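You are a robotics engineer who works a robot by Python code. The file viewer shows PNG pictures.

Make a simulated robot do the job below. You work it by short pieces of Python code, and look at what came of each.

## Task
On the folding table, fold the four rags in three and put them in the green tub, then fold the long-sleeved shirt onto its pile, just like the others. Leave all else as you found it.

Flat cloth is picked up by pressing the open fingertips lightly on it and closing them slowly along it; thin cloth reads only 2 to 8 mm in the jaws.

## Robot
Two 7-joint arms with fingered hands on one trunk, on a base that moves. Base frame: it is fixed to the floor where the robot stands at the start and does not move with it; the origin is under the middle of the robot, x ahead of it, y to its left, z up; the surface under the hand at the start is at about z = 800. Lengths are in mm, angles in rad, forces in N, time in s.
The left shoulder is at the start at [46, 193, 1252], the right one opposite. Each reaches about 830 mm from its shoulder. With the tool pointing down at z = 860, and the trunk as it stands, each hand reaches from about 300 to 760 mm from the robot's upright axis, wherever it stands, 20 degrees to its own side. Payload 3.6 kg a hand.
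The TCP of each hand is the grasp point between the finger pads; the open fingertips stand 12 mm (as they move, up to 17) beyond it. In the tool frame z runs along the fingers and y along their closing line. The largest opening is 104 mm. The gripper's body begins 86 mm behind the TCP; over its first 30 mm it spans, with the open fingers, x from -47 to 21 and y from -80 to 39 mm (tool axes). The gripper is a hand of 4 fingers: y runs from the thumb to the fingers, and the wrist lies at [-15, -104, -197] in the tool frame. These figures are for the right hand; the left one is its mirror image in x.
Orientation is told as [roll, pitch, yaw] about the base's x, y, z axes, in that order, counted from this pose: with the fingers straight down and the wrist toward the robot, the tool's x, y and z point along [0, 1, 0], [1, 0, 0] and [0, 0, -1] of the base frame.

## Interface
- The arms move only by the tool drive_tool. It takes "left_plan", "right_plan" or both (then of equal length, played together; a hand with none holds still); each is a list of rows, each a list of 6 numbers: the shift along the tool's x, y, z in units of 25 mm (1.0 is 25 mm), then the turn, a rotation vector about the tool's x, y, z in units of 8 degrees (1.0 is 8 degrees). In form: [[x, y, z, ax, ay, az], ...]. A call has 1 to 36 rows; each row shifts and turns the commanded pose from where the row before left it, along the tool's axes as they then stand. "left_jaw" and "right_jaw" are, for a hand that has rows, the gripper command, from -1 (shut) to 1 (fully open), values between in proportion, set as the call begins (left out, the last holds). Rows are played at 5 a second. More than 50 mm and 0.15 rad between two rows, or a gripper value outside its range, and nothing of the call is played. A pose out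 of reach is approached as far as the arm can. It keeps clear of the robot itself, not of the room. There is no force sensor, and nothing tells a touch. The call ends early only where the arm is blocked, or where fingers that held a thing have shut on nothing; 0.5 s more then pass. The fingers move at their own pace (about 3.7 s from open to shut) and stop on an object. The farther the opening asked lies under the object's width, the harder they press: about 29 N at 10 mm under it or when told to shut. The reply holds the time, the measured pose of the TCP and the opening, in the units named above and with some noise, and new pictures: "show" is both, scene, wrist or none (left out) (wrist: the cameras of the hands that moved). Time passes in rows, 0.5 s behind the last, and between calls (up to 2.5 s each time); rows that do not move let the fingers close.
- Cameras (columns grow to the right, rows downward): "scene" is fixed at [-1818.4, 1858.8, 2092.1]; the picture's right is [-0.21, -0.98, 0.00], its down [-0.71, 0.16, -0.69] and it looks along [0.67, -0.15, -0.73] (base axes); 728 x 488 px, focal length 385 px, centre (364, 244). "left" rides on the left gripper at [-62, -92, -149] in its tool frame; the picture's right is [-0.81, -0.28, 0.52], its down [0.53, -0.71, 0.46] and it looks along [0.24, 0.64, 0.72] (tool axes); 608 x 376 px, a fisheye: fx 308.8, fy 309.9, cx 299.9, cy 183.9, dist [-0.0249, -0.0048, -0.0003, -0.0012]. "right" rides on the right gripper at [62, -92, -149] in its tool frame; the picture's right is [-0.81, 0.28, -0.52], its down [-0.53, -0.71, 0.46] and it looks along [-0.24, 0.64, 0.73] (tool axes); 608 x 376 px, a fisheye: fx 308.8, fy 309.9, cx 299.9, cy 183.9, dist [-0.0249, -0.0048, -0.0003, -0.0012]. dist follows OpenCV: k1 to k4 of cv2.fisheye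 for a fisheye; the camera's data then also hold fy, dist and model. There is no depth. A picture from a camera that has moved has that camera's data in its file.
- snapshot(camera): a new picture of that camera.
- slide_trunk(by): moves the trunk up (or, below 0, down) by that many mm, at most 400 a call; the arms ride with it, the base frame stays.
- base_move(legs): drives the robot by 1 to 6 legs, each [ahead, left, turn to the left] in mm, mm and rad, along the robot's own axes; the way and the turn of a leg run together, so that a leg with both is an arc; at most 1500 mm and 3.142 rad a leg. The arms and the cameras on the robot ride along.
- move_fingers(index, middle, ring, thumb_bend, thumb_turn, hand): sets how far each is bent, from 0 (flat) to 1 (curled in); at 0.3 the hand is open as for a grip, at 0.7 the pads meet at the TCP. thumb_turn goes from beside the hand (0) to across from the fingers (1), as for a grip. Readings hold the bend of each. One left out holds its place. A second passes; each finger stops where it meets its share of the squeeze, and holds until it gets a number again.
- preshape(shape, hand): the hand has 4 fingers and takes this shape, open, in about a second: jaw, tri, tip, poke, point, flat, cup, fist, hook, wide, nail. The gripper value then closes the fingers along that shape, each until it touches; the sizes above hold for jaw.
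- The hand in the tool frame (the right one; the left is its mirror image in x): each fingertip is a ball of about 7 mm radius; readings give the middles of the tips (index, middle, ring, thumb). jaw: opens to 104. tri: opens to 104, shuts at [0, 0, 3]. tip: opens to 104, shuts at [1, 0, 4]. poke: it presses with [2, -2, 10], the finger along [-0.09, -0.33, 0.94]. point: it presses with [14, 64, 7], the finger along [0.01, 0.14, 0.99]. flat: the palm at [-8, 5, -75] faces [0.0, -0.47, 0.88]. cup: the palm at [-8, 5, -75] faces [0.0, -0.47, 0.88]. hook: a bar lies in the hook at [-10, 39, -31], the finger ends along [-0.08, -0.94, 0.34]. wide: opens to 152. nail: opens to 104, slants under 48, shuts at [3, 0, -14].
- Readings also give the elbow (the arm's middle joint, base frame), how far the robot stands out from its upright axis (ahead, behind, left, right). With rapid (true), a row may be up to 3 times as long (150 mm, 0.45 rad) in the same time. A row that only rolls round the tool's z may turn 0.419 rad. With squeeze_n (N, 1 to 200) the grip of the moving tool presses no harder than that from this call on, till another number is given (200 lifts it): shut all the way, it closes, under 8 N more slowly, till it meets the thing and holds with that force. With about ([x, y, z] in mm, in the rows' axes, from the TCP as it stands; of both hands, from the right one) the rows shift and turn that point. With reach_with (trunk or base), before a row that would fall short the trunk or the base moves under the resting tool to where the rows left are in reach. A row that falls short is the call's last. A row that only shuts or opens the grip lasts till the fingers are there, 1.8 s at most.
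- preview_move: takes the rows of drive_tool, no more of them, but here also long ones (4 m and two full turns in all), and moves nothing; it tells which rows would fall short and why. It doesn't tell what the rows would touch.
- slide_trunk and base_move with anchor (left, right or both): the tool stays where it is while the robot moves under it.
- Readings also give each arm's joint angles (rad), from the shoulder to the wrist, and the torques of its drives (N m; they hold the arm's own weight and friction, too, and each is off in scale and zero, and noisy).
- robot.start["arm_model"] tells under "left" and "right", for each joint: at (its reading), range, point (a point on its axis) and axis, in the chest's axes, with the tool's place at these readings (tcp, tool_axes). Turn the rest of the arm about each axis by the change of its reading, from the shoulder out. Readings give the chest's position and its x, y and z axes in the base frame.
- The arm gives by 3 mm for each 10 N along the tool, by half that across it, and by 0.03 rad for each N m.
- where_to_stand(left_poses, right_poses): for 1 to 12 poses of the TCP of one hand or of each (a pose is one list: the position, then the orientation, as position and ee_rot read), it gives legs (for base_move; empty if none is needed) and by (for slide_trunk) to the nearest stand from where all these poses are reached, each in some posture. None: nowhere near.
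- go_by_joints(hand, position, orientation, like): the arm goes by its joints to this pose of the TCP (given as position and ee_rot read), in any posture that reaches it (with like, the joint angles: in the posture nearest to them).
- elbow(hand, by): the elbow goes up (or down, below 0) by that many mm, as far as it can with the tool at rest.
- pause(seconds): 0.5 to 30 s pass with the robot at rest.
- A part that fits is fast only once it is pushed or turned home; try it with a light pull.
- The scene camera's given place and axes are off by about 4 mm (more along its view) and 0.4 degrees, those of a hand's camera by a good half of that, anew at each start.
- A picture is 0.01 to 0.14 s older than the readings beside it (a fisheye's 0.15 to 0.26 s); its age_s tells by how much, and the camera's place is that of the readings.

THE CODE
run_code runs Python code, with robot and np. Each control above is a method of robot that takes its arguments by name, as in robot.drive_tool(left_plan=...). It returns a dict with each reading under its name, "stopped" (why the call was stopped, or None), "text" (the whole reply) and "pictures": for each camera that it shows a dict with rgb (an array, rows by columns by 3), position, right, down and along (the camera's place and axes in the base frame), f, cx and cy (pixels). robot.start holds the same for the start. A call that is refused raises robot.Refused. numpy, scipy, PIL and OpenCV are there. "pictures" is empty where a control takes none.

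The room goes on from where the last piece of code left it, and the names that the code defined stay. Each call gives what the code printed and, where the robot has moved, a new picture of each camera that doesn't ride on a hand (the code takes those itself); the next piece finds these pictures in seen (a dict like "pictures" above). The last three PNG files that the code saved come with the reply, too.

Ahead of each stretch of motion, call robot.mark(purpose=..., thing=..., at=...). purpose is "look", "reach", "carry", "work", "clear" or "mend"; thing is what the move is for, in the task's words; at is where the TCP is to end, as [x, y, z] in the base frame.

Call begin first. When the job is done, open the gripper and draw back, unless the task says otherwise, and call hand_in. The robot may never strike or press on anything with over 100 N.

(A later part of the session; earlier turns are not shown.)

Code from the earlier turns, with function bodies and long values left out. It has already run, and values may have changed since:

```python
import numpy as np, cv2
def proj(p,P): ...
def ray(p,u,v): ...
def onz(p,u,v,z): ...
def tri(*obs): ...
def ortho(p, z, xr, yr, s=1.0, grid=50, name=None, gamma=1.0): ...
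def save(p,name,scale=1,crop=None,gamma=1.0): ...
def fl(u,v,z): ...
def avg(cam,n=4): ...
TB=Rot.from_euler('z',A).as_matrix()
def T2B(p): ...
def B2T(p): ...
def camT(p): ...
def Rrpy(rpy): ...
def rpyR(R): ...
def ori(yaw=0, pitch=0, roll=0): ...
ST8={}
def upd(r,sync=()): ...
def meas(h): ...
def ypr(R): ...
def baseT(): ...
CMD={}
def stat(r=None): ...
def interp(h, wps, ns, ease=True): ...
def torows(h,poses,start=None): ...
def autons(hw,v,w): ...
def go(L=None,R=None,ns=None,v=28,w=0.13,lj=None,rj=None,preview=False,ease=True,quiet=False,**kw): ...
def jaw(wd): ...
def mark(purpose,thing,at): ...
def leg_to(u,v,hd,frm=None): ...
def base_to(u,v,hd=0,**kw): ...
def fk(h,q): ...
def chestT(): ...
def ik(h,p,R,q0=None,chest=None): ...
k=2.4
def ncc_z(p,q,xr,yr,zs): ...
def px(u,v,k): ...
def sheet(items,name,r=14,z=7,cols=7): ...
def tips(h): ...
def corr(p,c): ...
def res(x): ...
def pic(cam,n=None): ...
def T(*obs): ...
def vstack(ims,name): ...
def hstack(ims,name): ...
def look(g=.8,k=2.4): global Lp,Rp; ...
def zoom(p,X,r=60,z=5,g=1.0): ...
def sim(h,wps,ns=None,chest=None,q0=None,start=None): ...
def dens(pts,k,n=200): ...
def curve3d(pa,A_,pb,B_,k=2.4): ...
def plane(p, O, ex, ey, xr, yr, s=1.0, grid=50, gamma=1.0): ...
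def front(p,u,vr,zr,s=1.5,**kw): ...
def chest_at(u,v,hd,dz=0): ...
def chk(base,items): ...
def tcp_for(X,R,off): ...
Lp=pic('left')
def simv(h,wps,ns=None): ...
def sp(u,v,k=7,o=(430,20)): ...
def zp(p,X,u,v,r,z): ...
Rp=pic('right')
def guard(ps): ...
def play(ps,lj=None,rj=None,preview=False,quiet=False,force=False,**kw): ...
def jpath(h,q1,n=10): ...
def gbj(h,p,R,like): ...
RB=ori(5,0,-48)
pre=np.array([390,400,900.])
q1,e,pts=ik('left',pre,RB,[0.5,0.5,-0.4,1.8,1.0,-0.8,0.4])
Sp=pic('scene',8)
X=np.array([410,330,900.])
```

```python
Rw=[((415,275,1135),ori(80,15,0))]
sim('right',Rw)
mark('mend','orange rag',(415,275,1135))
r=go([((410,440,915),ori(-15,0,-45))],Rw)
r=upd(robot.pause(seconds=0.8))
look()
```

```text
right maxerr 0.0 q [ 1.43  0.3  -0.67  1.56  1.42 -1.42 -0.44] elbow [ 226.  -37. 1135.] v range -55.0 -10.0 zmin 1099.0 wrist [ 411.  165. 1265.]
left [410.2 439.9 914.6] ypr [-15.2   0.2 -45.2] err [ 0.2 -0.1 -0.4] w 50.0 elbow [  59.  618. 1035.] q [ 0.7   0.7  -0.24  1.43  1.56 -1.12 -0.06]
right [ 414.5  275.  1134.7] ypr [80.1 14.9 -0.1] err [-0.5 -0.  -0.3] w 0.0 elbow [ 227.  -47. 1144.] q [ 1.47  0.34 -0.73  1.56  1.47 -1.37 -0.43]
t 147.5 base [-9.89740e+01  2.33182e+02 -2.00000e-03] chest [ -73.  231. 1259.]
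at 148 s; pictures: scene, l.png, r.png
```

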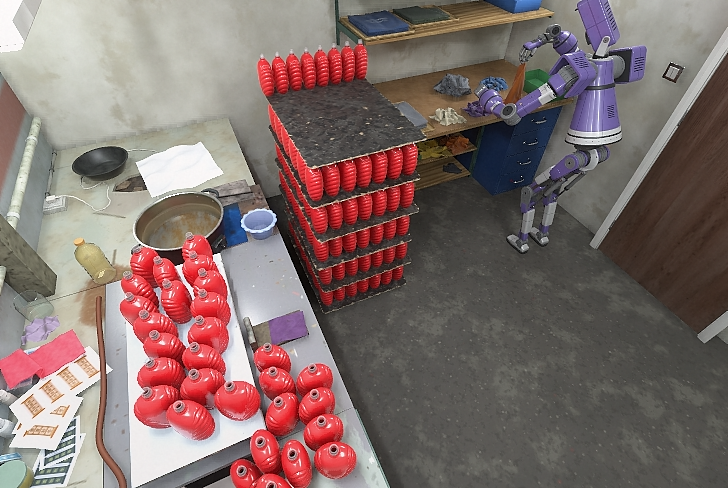

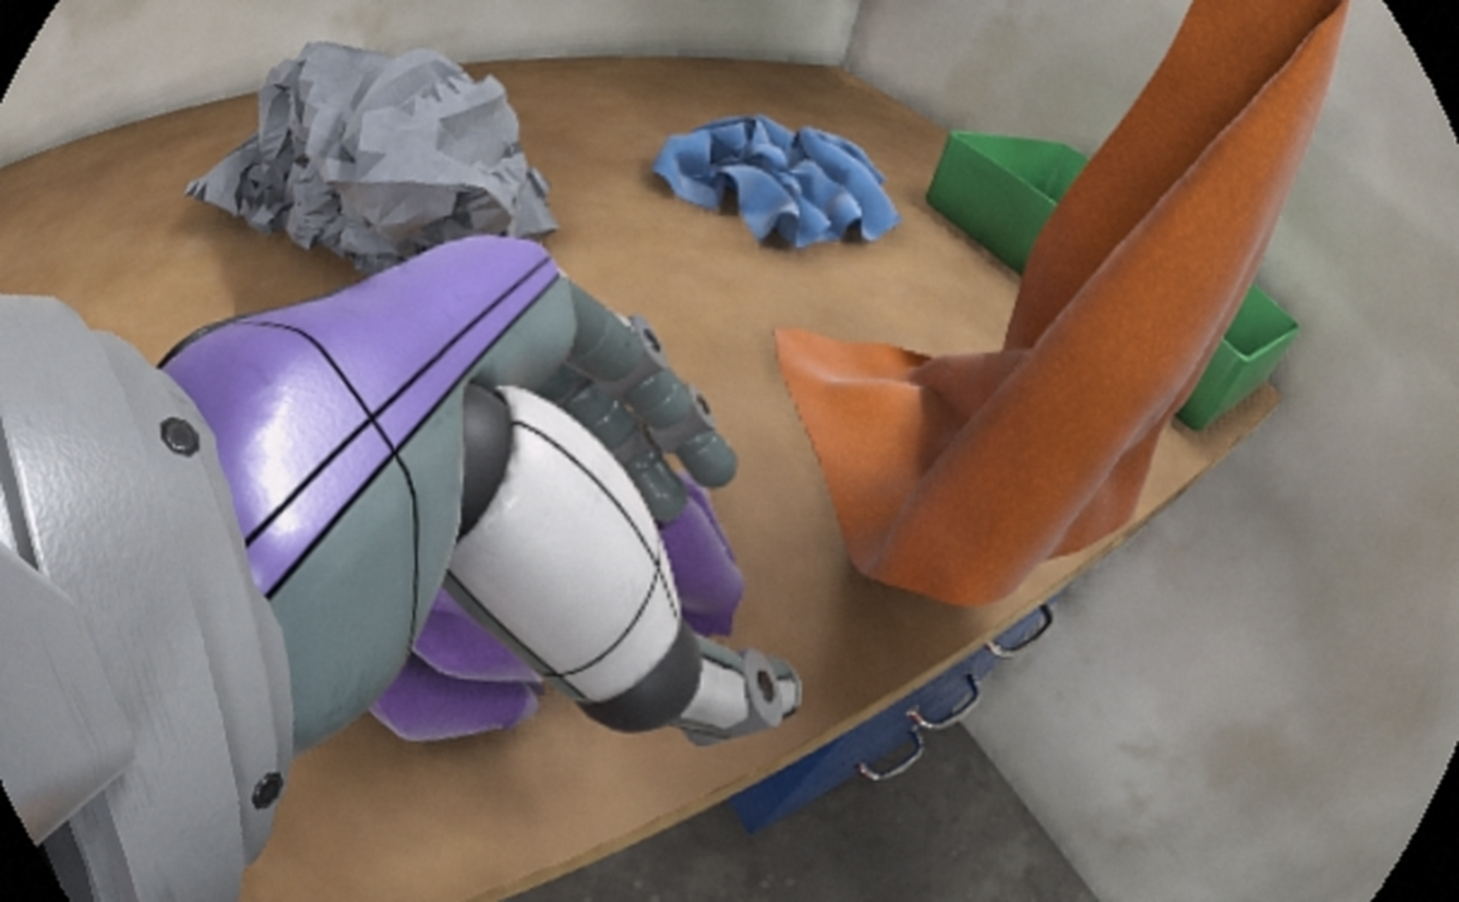

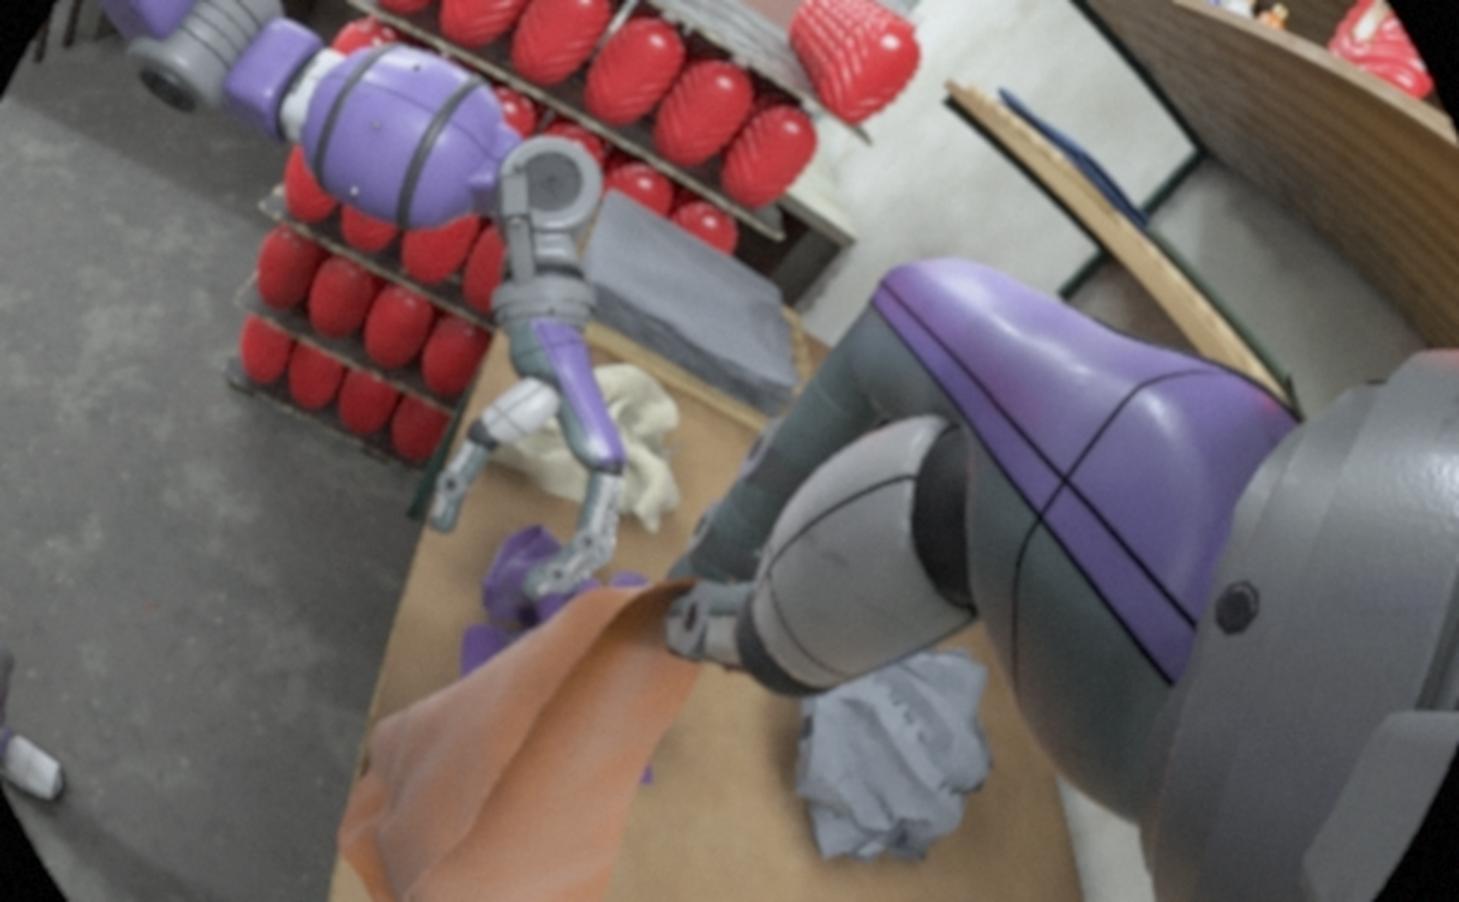

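```python
Rw=[((400,265,1135),ori(130,10,0))]; Lw=[((480,440,925),ori(-45,0,-35))]
sim('right',Rw); sim('left',Lw)
r=go(Lw,Rw)
r=upd(robot.pause(seconds=0.5))
look()
```

```text
right maxerr 0.0 q [ 1.73  0.05 -0.79  0.83  1.76 -1.94 -1.36] elbow [ 257.   43. 1217.] v range -37.0 43.0 zmin 1151.0 wrist [ 474.  200. 1274.]
left maxerr 0.6 q [ 1.51  0.35 -0.51  0.2   1.47 -1.52 -0.95] elbow [ 231.  517. 1161.] v range 517.0 612.0 zmin 1042.0 wrist [ 500.  561. 1042.]
left [479.4 439.7 925. ] ypr [-45.1  -0.2 -34.8] err [-0.6 -0.3 -0. ] w 50.0 elbow [ 227.  521. 1156.] q [ 1.5   0.36 -0.55  0.25  1.51 -1.52 -0.92]
right [ 399.6  264.7 1135. ] ypr [1.30e+02 1.02e+01 1.00e-01] err [-0.4 -0.3 -0. ] w 0.0 elbow [ 258.   28. 1235.] q [ 1.8   0.11 -1.03  0.83  1.98 -1.83 -1.39]
t 150.6 base [-9.89740e+01  2.33182e+02 -2.00000e-03] chest [ -73.  231. 1259.]
at 151 s; pictures: scene, l.png, r.png
```

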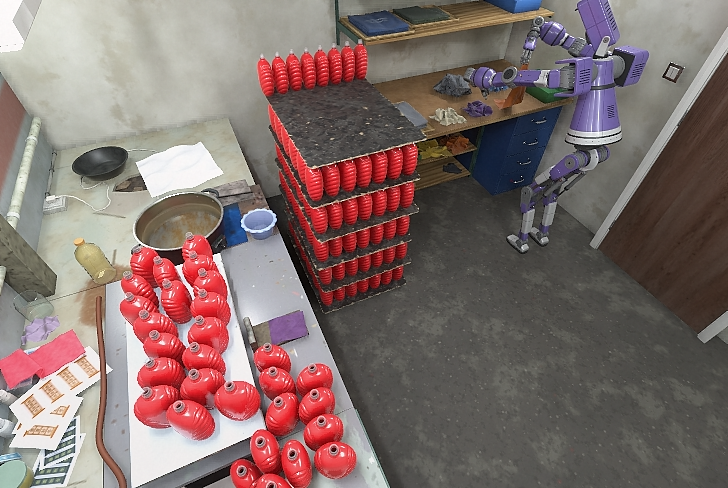

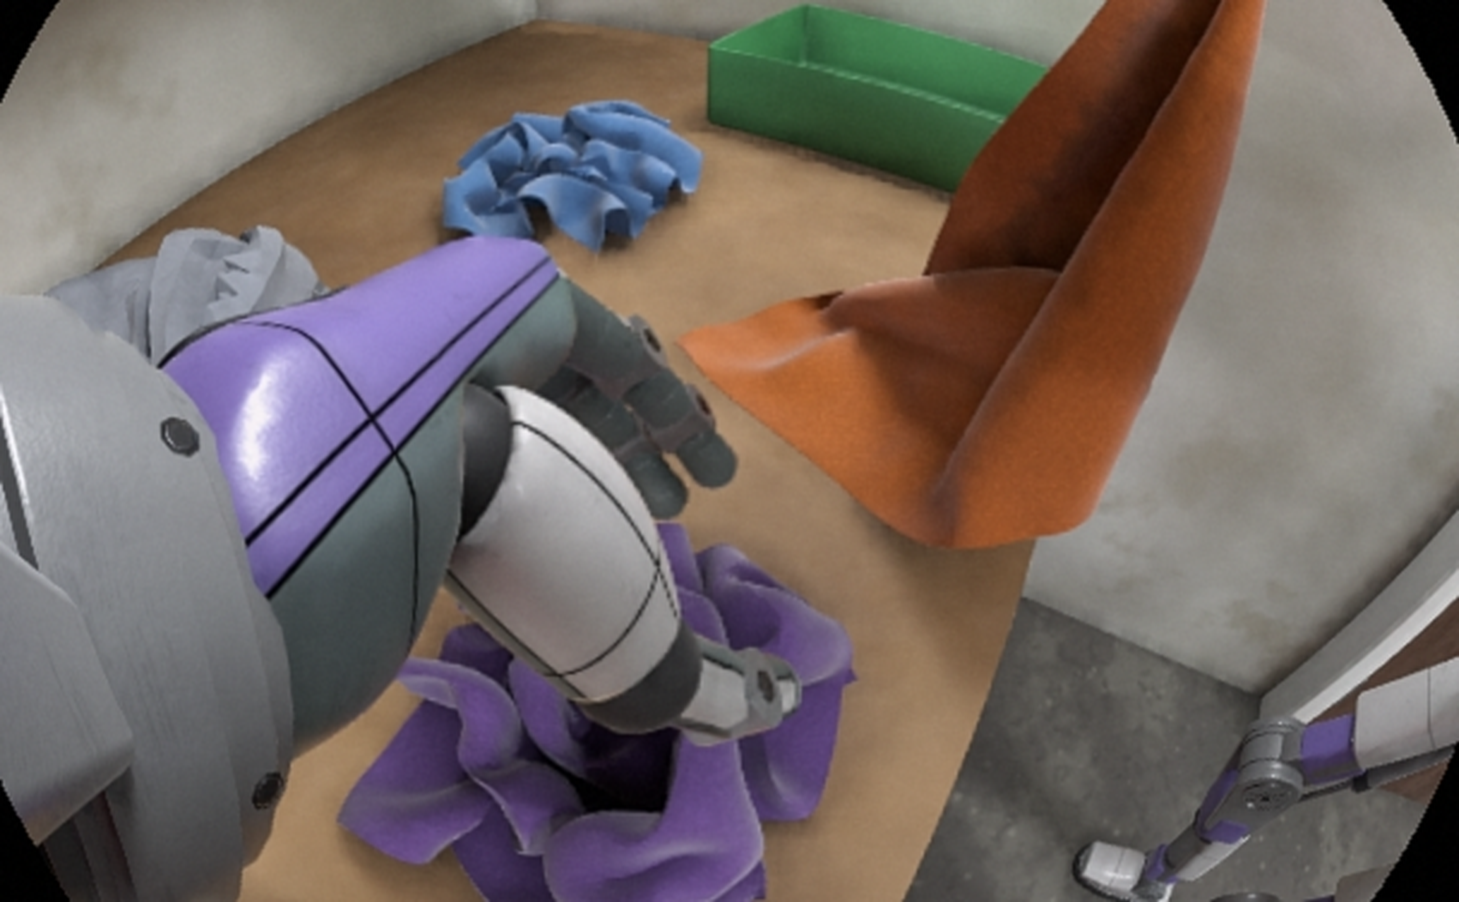

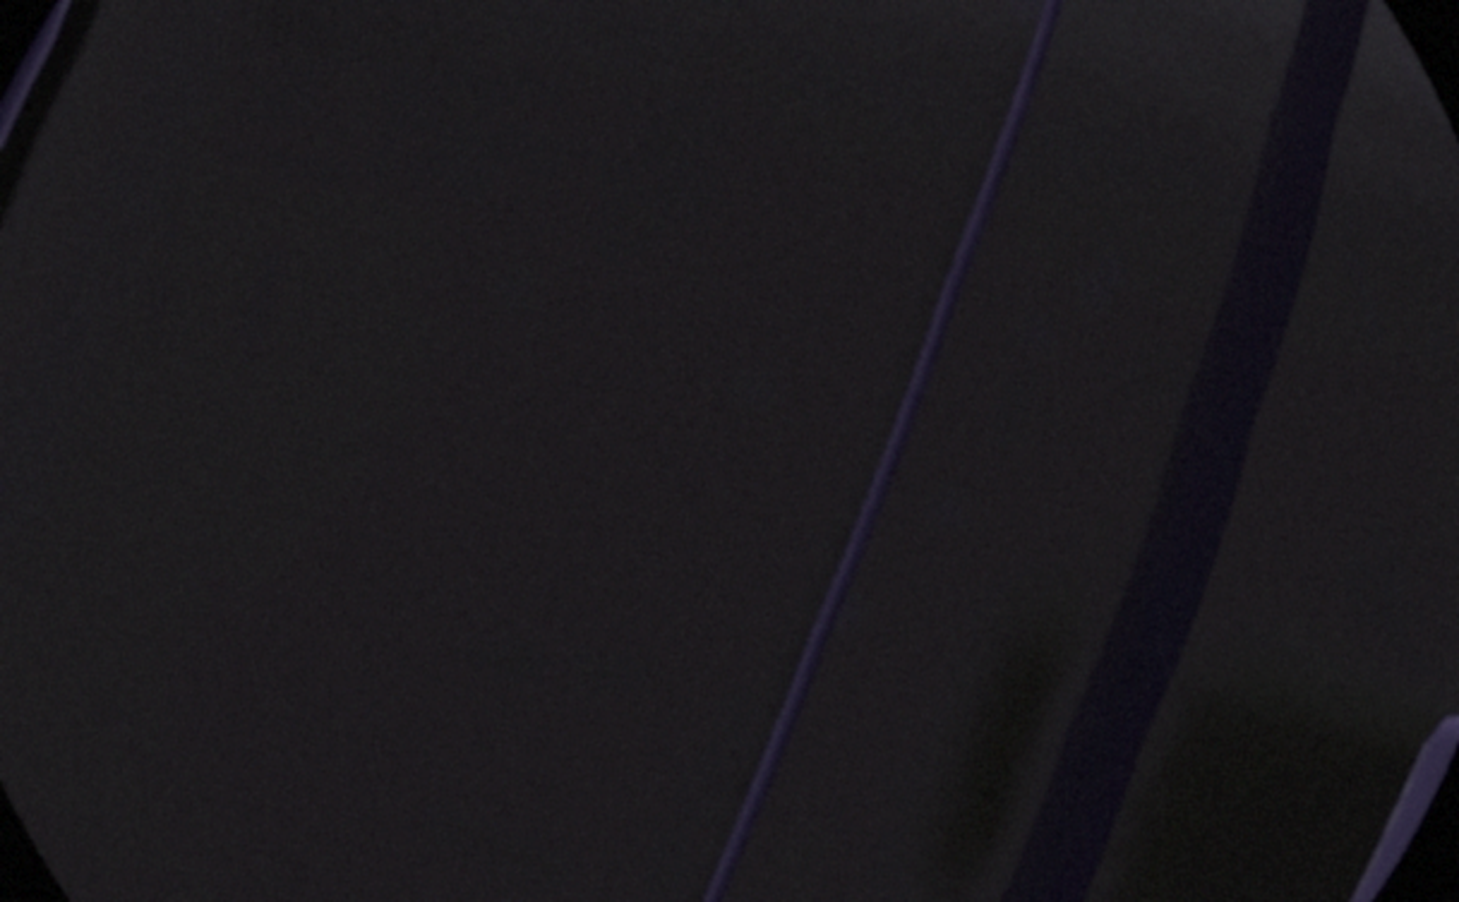

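```python
stat()
look()
S=pic('scene')
from PIL import Image
Image.fromarray(S['rgb']).resize((1456,976),Image.LANCZOS).save('s.png')
```

```text
left [479.3 439.8 925. ] ypr [-45.1  -0.2 -34.8] err [-0.7 -0.2 -0. ] w 50.0 elbow [ 227.  521. 1156.] q [ 1.49  0.36 -0.55  0.25  1.51 -1.52 -0.92]
right [ 399.5  264.7 1134.9] ypr [1.299e+02 1.020e+01 1.000e-01] err [-0.5 -0.3 -0.1] w 0.0 elbow [ 258.   28. 1235.] q [ 1.8   0.11 -1.03  0.83  1.98 -1.83 -1.39]
t 151.1 base [-9.89740e+01  2.33182e+02 -2.00000e-03] chest [ -73.  231. 1259.]
at 151 s; pictures: l.png, r.png, s.png
```

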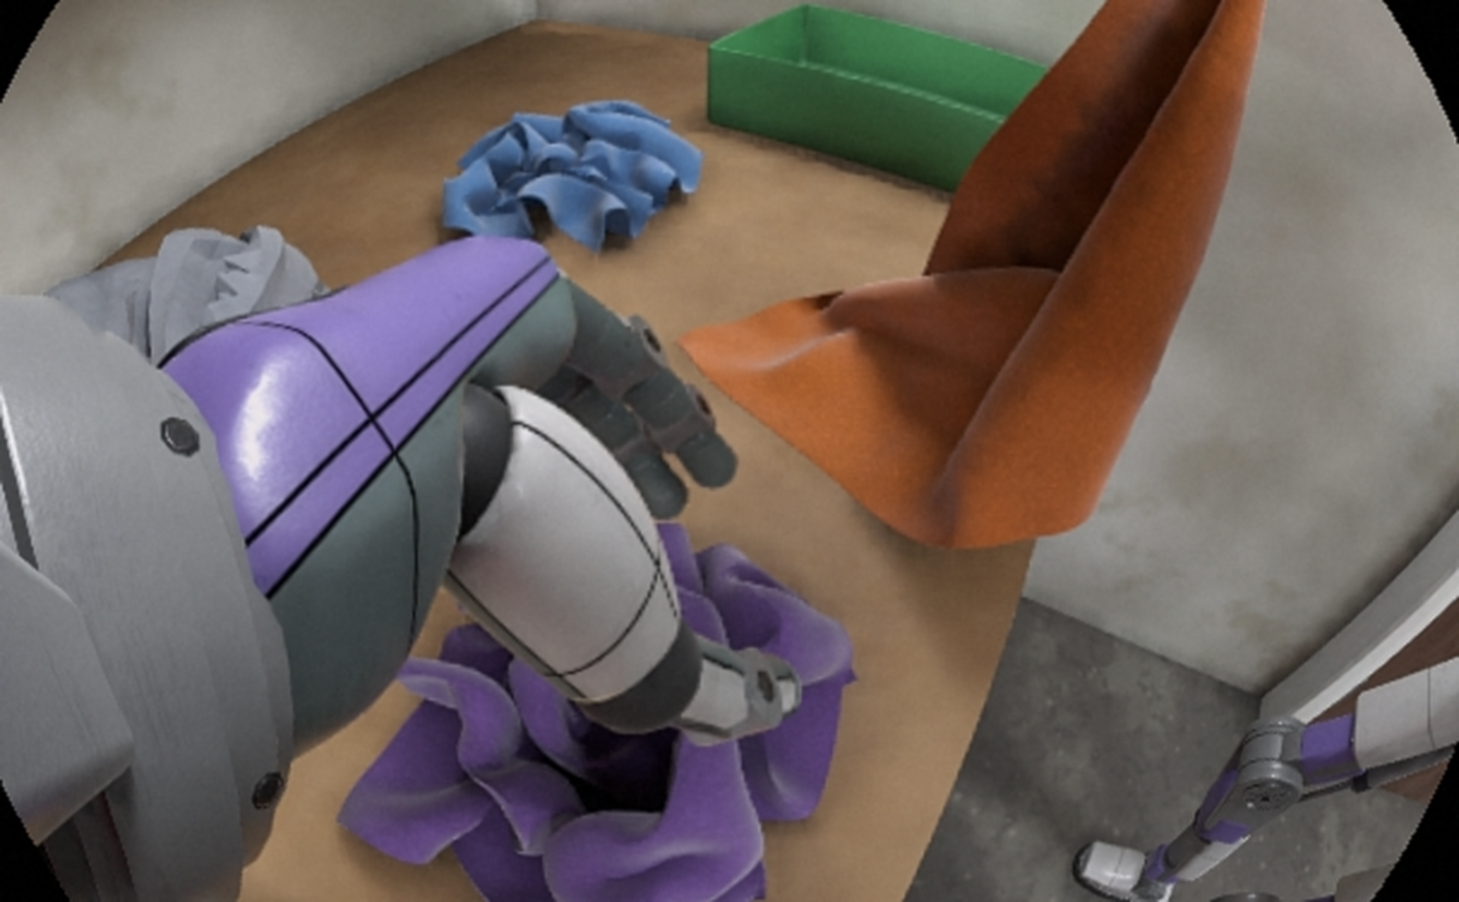

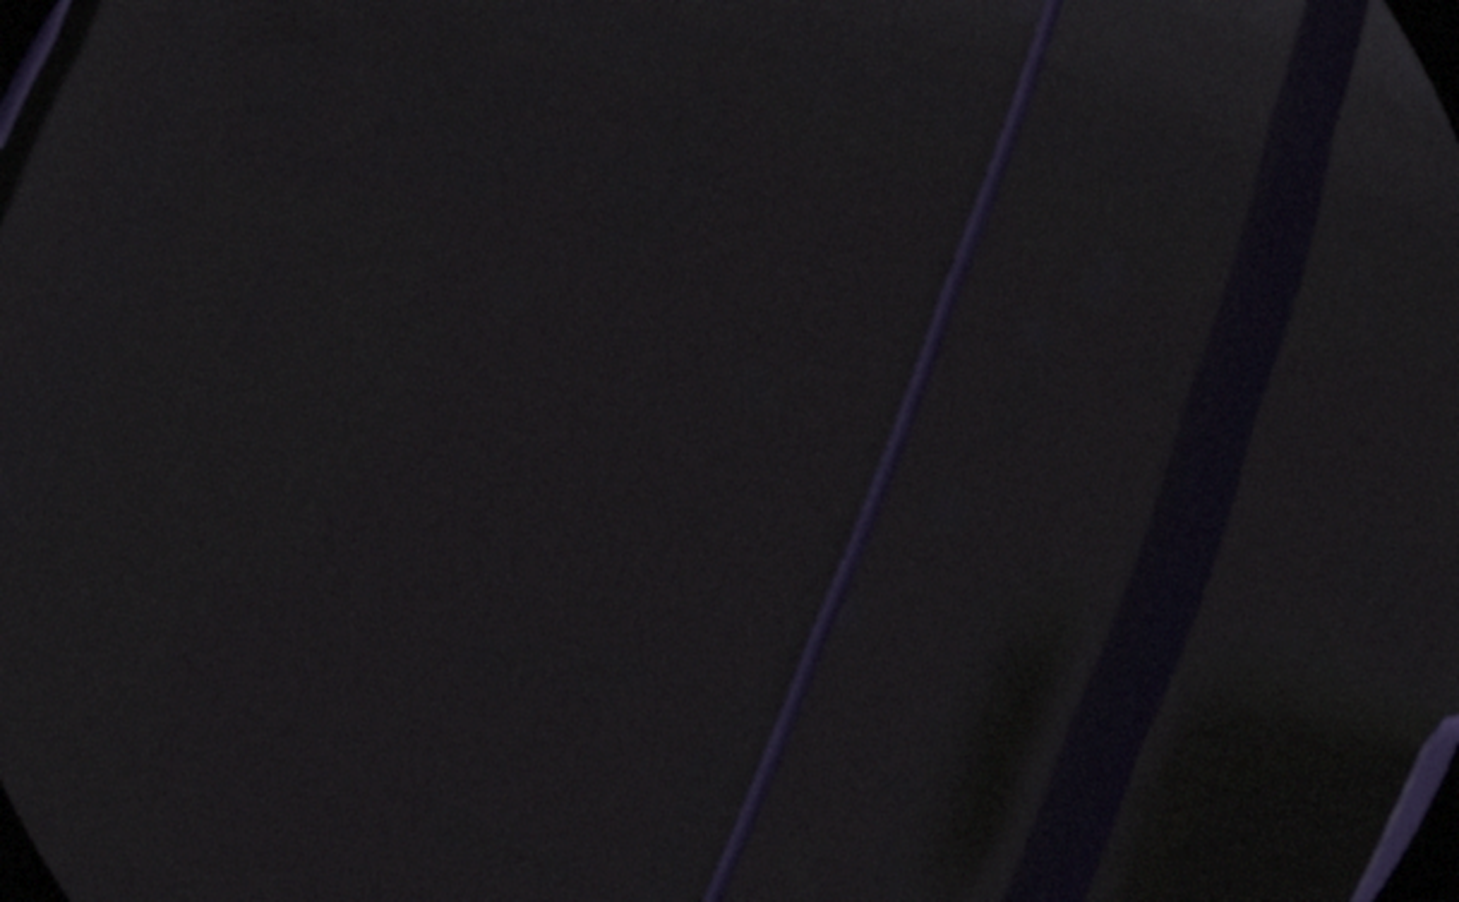

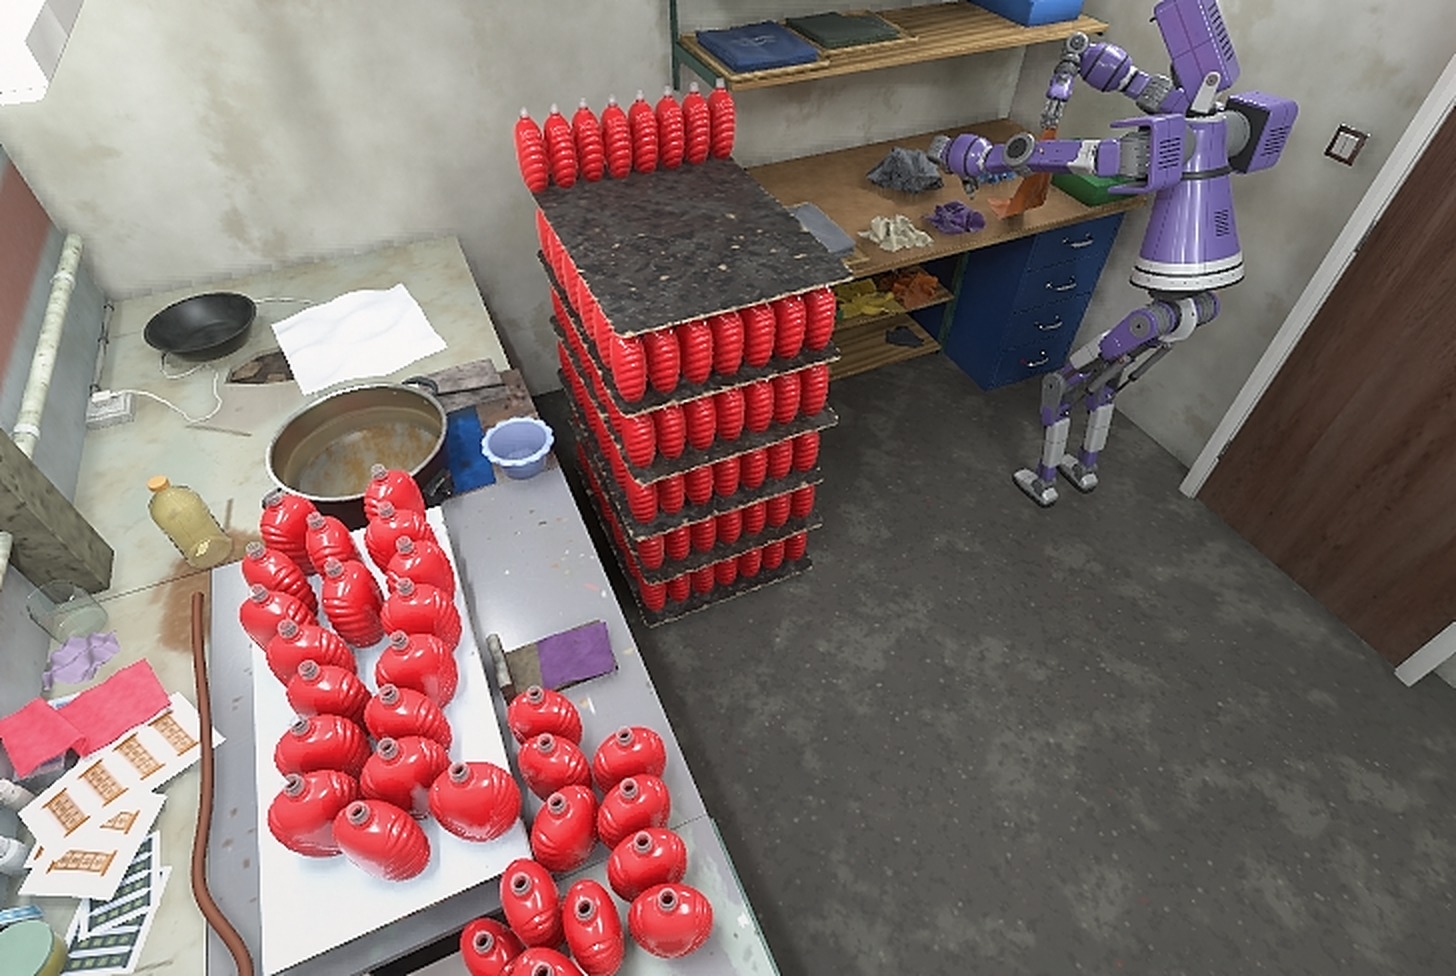

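```python
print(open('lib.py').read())
import dis
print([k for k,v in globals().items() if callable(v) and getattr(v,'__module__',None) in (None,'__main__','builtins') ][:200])
hstack([zoom(S,np.array([450,270,950.]),45,10), zoom(Lp,np.array([440,290,900.]),130,3.46,.7)],'z.png')
```

```text
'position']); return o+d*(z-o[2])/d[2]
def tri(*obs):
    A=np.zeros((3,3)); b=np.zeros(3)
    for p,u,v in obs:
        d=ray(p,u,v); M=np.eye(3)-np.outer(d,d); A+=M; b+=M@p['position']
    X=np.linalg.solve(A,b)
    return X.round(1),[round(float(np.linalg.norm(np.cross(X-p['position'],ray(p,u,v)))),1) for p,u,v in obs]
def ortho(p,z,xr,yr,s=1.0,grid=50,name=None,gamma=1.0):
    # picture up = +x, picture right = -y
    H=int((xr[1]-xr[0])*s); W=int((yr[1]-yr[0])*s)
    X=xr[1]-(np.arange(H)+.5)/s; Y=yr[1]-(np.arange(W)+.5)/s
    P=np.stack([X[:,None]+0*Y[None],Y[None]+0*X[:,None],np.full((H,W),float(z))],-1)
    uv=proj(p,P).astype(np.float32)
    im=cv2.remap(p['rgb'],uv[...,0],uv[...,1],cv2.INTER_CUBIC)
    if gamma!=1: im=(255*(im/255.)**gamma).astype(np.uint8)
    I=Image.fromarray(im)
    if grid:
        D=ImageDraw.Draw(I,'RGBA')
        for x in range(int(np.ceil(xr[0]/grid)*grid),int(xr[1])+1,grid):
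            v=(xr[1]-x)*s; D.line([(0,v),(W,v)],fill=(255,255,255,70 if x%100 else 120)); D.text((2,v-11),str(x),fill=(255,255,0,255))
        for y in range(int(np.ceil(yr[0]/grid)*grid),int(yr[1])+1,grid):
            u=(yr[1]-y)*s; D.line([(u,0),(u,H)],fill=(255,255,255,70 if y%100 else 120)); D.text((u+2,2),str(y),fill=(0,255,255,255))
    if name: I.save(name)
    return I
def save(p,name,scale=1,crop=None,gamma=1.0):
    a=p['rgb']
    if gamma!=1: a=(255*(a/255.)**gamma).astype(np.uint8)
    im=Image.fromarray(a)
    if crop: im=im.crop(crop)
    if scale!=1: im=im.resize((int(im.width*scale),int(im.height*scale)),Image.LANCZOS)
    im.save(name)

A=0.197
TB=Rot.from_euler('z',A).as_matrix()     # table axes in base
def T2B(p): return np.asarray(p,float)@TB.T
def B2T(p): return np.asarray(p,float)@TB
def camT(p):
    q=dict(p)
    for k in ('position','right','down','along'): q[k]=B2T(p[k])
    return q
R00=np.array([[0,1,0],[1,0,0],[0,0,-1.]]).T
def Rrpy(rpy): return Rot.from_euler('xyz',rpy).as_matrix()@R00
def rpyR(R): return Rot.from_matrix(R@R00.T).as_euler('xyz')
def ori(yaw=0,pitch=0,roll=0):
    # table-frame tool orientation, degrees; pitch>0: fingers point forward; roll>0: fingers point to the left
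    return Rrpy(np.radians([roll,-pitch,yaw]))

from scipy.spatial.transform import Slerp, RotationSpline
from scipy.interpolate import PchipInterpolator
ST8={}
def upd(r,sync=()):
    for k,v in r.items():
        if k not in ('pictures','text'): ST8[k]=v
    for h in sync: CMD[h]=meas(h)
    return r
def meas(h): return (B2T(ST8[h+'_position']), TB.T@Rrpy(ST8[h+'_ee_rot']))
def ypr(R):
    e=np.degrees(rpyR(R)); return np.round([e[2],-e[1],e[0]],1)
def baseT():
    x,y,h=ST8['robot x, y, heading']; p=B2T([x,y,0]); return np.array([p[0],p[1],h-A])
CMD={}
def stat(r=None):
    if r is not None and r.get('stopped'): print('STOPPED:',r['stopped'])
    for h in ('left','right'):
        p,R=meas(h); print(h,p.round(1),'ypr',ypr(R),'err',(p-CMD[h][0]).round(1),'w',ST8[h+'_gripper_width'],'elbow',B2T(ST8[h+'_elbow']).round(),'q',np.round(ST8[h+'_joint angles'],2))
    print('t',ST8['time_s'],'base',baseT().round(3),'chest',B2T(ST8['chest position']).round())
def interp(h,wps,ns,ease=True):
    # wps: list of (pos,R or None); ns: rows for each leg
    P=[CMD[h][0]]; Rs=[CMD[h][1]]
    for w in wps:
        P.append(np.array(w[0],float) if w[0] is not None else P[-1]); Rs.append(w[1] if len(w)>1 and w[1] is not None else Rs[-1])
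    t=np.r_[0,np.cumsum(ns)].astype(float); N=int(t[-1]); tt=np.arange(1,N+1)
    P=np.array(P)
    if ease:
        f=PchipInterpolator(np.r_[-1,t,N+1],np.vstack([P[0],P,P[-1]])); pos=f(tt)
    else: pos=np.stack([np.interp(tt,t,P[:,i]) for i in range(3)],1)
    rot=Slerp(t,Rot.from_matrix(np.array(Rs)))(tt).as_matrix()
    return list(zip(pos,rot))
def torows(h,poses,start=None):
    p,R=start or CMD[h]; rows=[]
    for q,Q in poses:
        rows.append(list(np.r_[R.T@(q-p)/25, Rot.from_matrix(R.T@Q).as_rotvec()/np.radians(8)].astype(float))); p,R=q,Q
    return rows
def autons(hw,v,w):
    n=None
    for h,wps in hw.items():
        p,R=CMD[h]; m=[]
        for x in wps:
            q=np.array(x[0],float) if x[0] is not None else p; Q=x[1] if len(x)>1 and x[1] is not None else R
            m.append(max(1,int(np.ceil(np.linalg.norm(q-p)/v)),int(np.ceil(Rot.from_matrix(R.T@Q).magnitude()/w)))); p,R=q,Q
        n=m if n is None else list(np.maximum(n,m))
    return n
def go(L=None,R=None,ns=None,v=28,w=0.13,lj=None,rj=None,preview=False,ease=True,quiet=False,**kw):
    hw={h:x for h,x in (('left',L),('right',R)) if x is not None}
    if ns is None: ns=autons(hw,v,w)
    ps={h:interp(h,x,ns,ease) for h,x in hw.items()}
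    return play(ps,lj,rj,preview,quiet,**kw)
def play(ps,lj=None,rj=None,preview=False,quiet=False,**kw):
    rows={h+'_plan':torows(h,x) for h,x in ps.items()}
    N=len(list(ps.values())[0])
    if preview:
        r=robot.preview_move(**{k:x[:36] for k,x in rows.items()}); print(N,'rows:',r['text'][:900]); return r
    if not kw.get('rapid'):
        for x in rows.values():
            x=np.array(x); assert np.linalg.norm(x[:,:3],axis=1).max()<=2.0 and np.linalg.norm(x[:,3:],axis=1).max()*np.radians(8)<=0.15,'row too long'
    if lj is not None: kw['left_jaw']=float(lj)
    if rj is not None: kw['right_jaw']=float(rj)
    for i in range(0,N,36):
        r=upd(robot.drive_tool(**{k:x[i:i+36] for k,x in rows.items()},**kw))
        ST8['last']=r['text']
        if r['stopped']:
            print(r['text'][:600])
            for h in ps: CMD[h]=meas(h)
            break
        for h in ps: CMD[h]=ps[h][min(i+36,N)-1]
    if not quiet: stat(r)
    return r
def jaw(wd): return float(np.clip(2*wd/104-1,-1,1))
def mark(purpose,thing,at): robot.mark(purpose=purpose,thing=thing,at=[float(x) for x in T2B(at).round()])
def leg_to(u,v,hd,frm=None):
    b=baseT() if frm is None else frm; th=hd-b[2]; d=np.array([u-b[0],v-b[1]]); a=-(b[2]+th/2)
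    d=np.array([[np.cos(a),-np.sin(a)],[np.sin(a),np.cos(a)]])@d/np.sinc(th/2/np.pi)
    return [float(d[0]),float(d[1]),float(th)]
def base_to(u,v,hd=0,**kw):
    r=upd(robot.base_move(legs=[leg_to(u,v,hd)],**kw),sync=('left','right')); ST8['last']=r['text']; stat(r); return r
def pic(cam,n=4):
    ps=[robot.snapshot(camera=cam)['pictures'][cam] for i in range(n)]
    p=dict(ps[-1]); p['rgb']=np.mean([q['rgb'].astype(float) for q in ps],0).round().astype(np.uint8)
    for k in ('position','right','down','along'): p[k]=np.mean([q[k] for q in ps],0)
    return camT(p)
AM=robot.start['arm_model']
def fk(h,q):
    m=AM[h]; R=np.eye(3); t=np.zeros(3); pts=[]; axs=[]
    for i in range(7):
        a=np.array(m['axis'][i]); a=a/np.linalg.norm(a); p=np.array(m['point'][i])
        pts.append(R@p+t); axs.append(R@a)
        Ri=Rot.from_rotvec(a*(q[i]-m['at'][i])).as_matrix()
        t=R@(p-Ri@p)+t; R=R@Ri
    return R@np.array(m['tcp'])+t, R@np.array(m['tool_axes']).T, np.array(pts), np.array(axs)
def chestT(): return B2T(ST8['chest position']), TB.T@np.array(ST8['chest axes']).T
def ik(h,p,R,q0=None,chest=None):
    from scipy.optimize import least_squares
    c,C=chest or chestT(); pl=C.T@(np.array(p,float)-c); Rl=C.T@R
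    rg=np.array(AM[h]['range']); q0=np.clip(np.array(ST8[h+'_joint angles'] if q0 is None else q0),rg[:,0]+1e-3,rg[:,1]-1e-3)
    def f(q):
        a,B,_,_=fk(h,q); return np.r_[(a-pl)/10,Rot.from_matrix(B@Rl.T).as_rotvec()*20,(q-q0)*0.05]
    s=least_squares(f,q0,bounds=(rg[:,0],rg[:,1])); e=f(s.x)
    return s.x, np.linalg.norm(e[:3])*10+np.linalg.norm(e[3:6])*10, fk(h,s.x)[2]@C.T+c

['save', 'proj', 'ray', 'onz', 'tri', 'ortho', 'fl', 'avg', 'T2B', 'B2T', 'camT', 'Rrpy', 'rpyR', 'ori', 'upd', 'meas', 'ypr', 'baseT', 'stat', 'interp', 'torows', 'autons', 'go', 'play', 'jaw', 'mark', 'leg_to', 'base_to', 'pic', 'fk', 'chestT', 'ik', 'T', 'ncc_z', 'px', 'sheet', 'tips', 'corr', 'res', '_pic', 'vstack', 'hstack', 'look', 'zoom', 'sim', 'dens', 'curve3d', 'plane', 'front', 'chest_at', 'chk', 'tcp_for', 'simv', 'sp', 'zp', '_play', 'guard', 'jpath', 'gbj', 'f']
at 151 s; pictures: z.png
```

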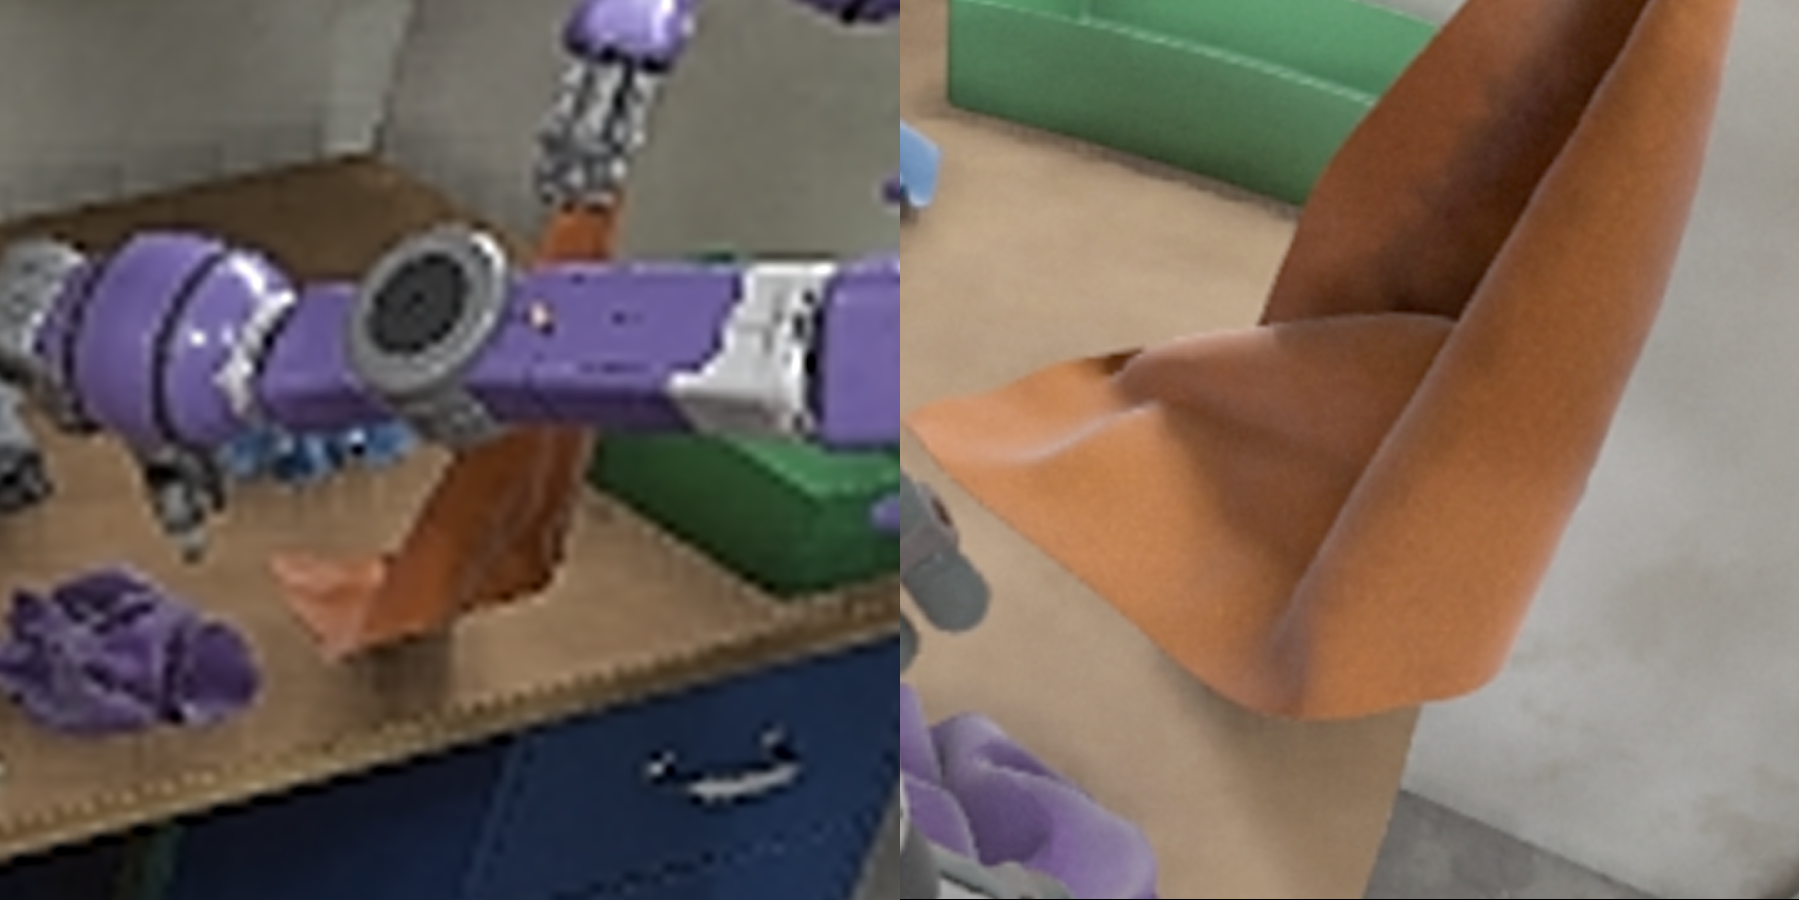

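```python
sim('right',[((400,265,1135),ori(80,10,0))])
mark('mend','orange rag',(400,265,1135))
go(R=[((400,265,1135),ori(80,10,0))])
look(g=.7)
```

```text
right maxerr 0.0 q [ 1.67  0.48 -1.03  1.61  1.64 -1.22 -0.36] elbow [ 229.  -84. 1198.] v range -84.0 6.0 zmin 1198.0 wrist [ 398.  167. 1274.]
left [479.2 439.9 924.9] ypr [-45.1  -0.2 -34.8] err [-0.8 -0.1 -0.1] w 50.0 elbow [ 230.  518. 1160.] q [ 1.51  0.35 -0.55  0.22  1.5  -1.52 -0.94]
right [ 399.   265.  1135.3] ypr [80.2 10.2  0.3] err [-1.   0.   0.3] w 0.0 elbow [ 228.  -88. 1206.] q [ 1.7   0.5  -1.08  1.61  1.68 -1.19 -0.37]
t 153.0 base [-9.89740e+01  2.33182e+02 -2.00000e-03] chest [ -74.  231. 1259.]
at 153 s; pictures: scene, l.png, r.png
```

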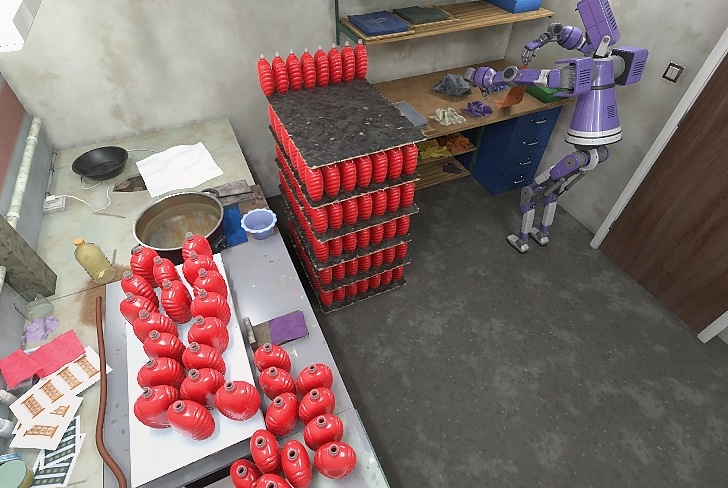

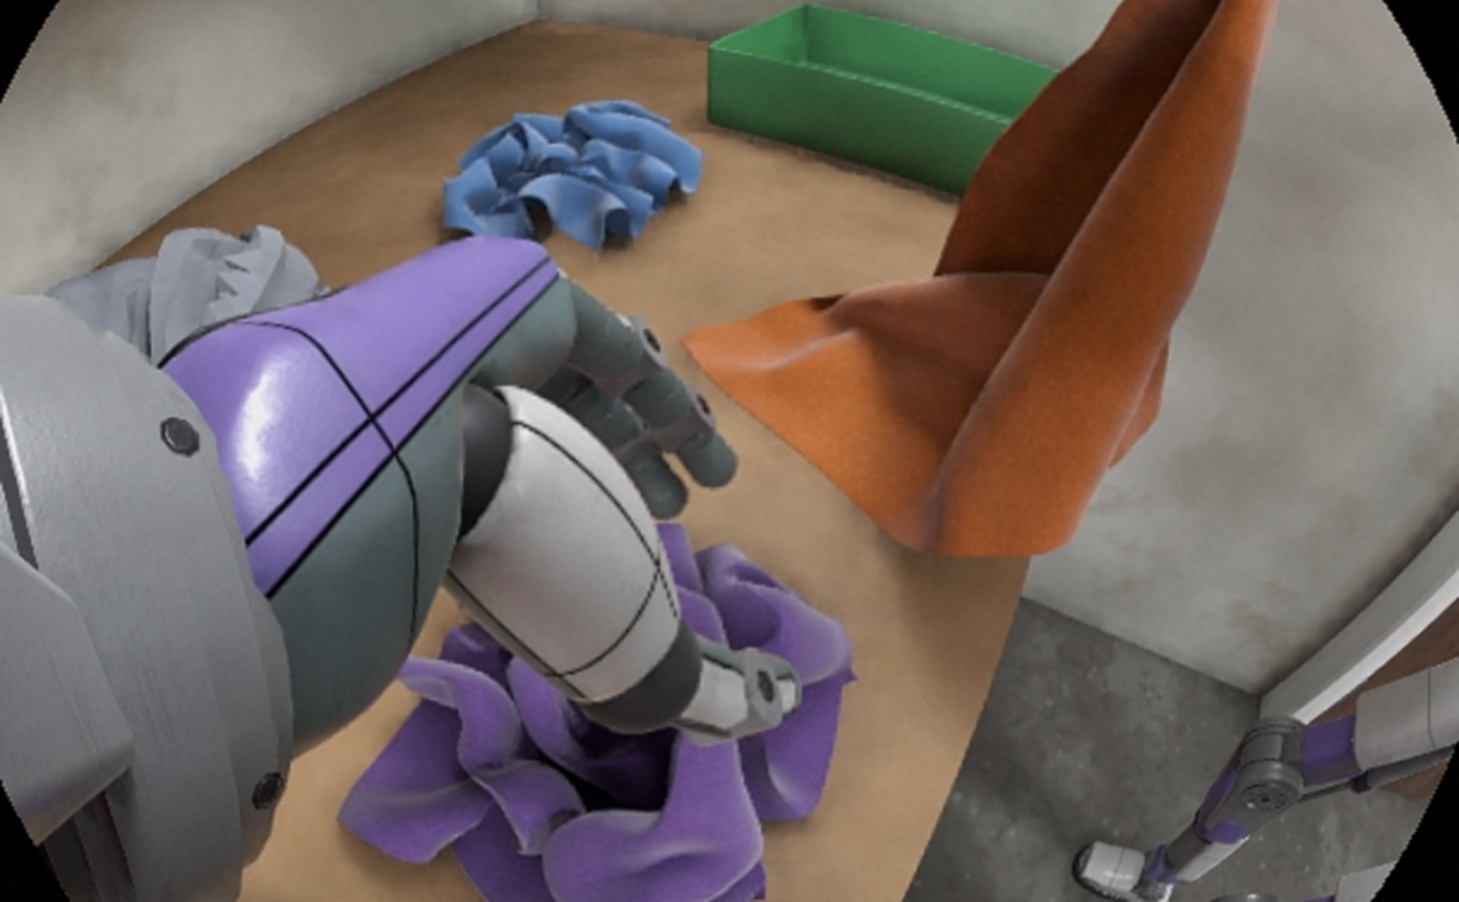

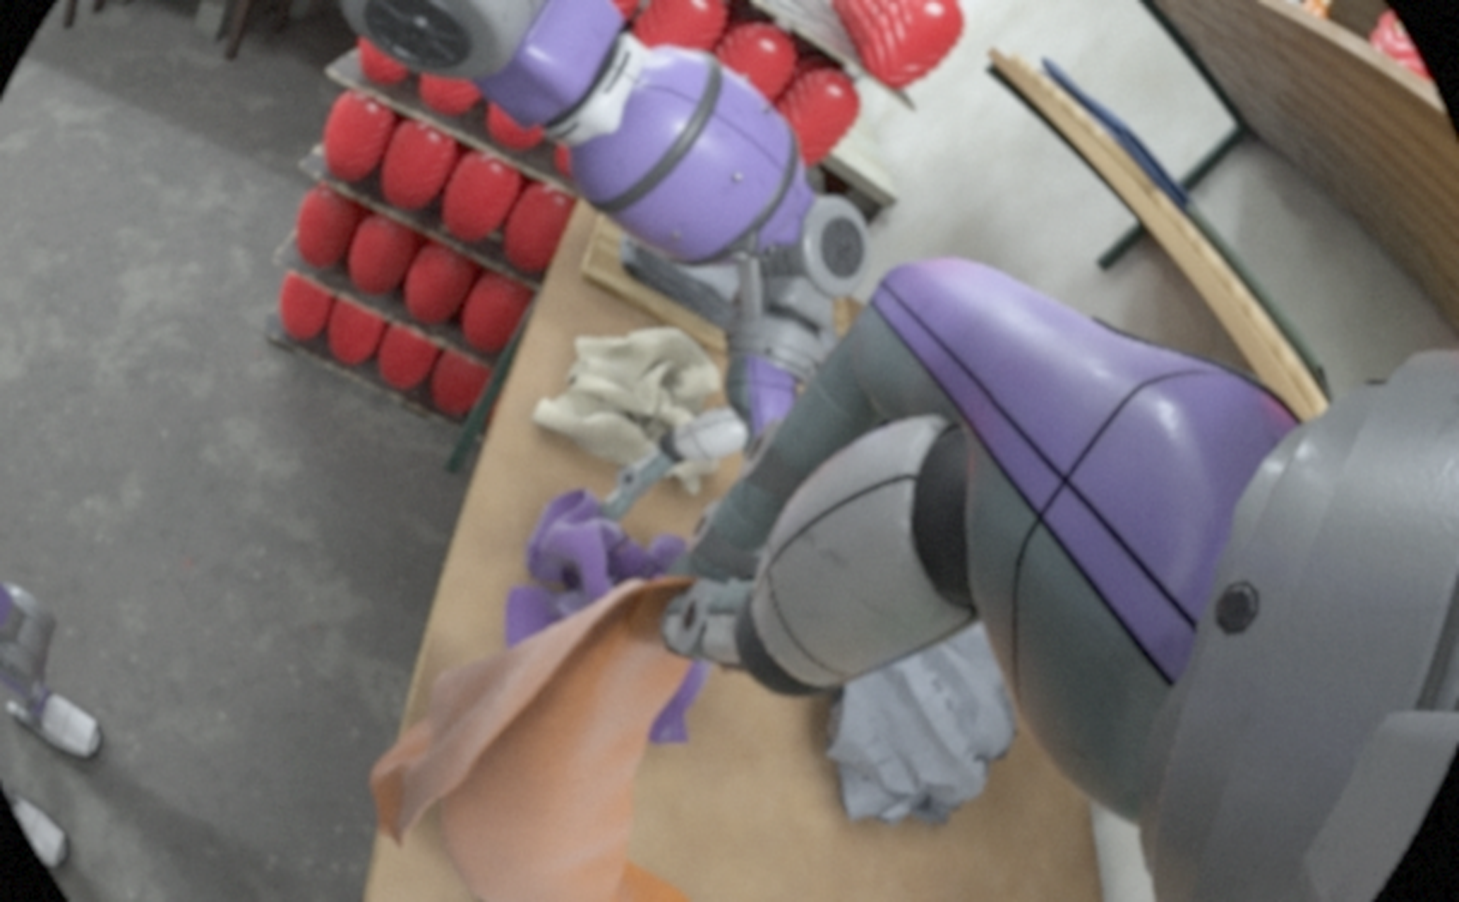

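```python
S=pic('scene')
for z in (860,880,900,920): 
    X=onz(Rp,*px(398,843,2.4),z); print(z,X.round(),np.linalg.norm(X-CMD['right'][0]).round(), (proj(Lp,X)*2.4).round())
print(T((Rp,372,778,2.4),(Lp,1160,412,2.4)))
X=np.array([380,250,890.])
hstack([zoom(S,X,30,10), zoom(Lp,X,60,5,.7), zoom(Rp,X,60,5,.7)],'z.png')
```

```text
860 [385. 236. 860.] 277.0 [1089.  402.]
880 [382. 232. 880.] 258.0 [1110.  370.]
900 [379. 229. 900.] 239.0 [1132.  337.]
920 [376. 225. 920.] 220.0 [1154.  302.]
(array([359.1, 260. , 889.8]), [1.3, 1.3])
at 154 s; pictures: z.png
```

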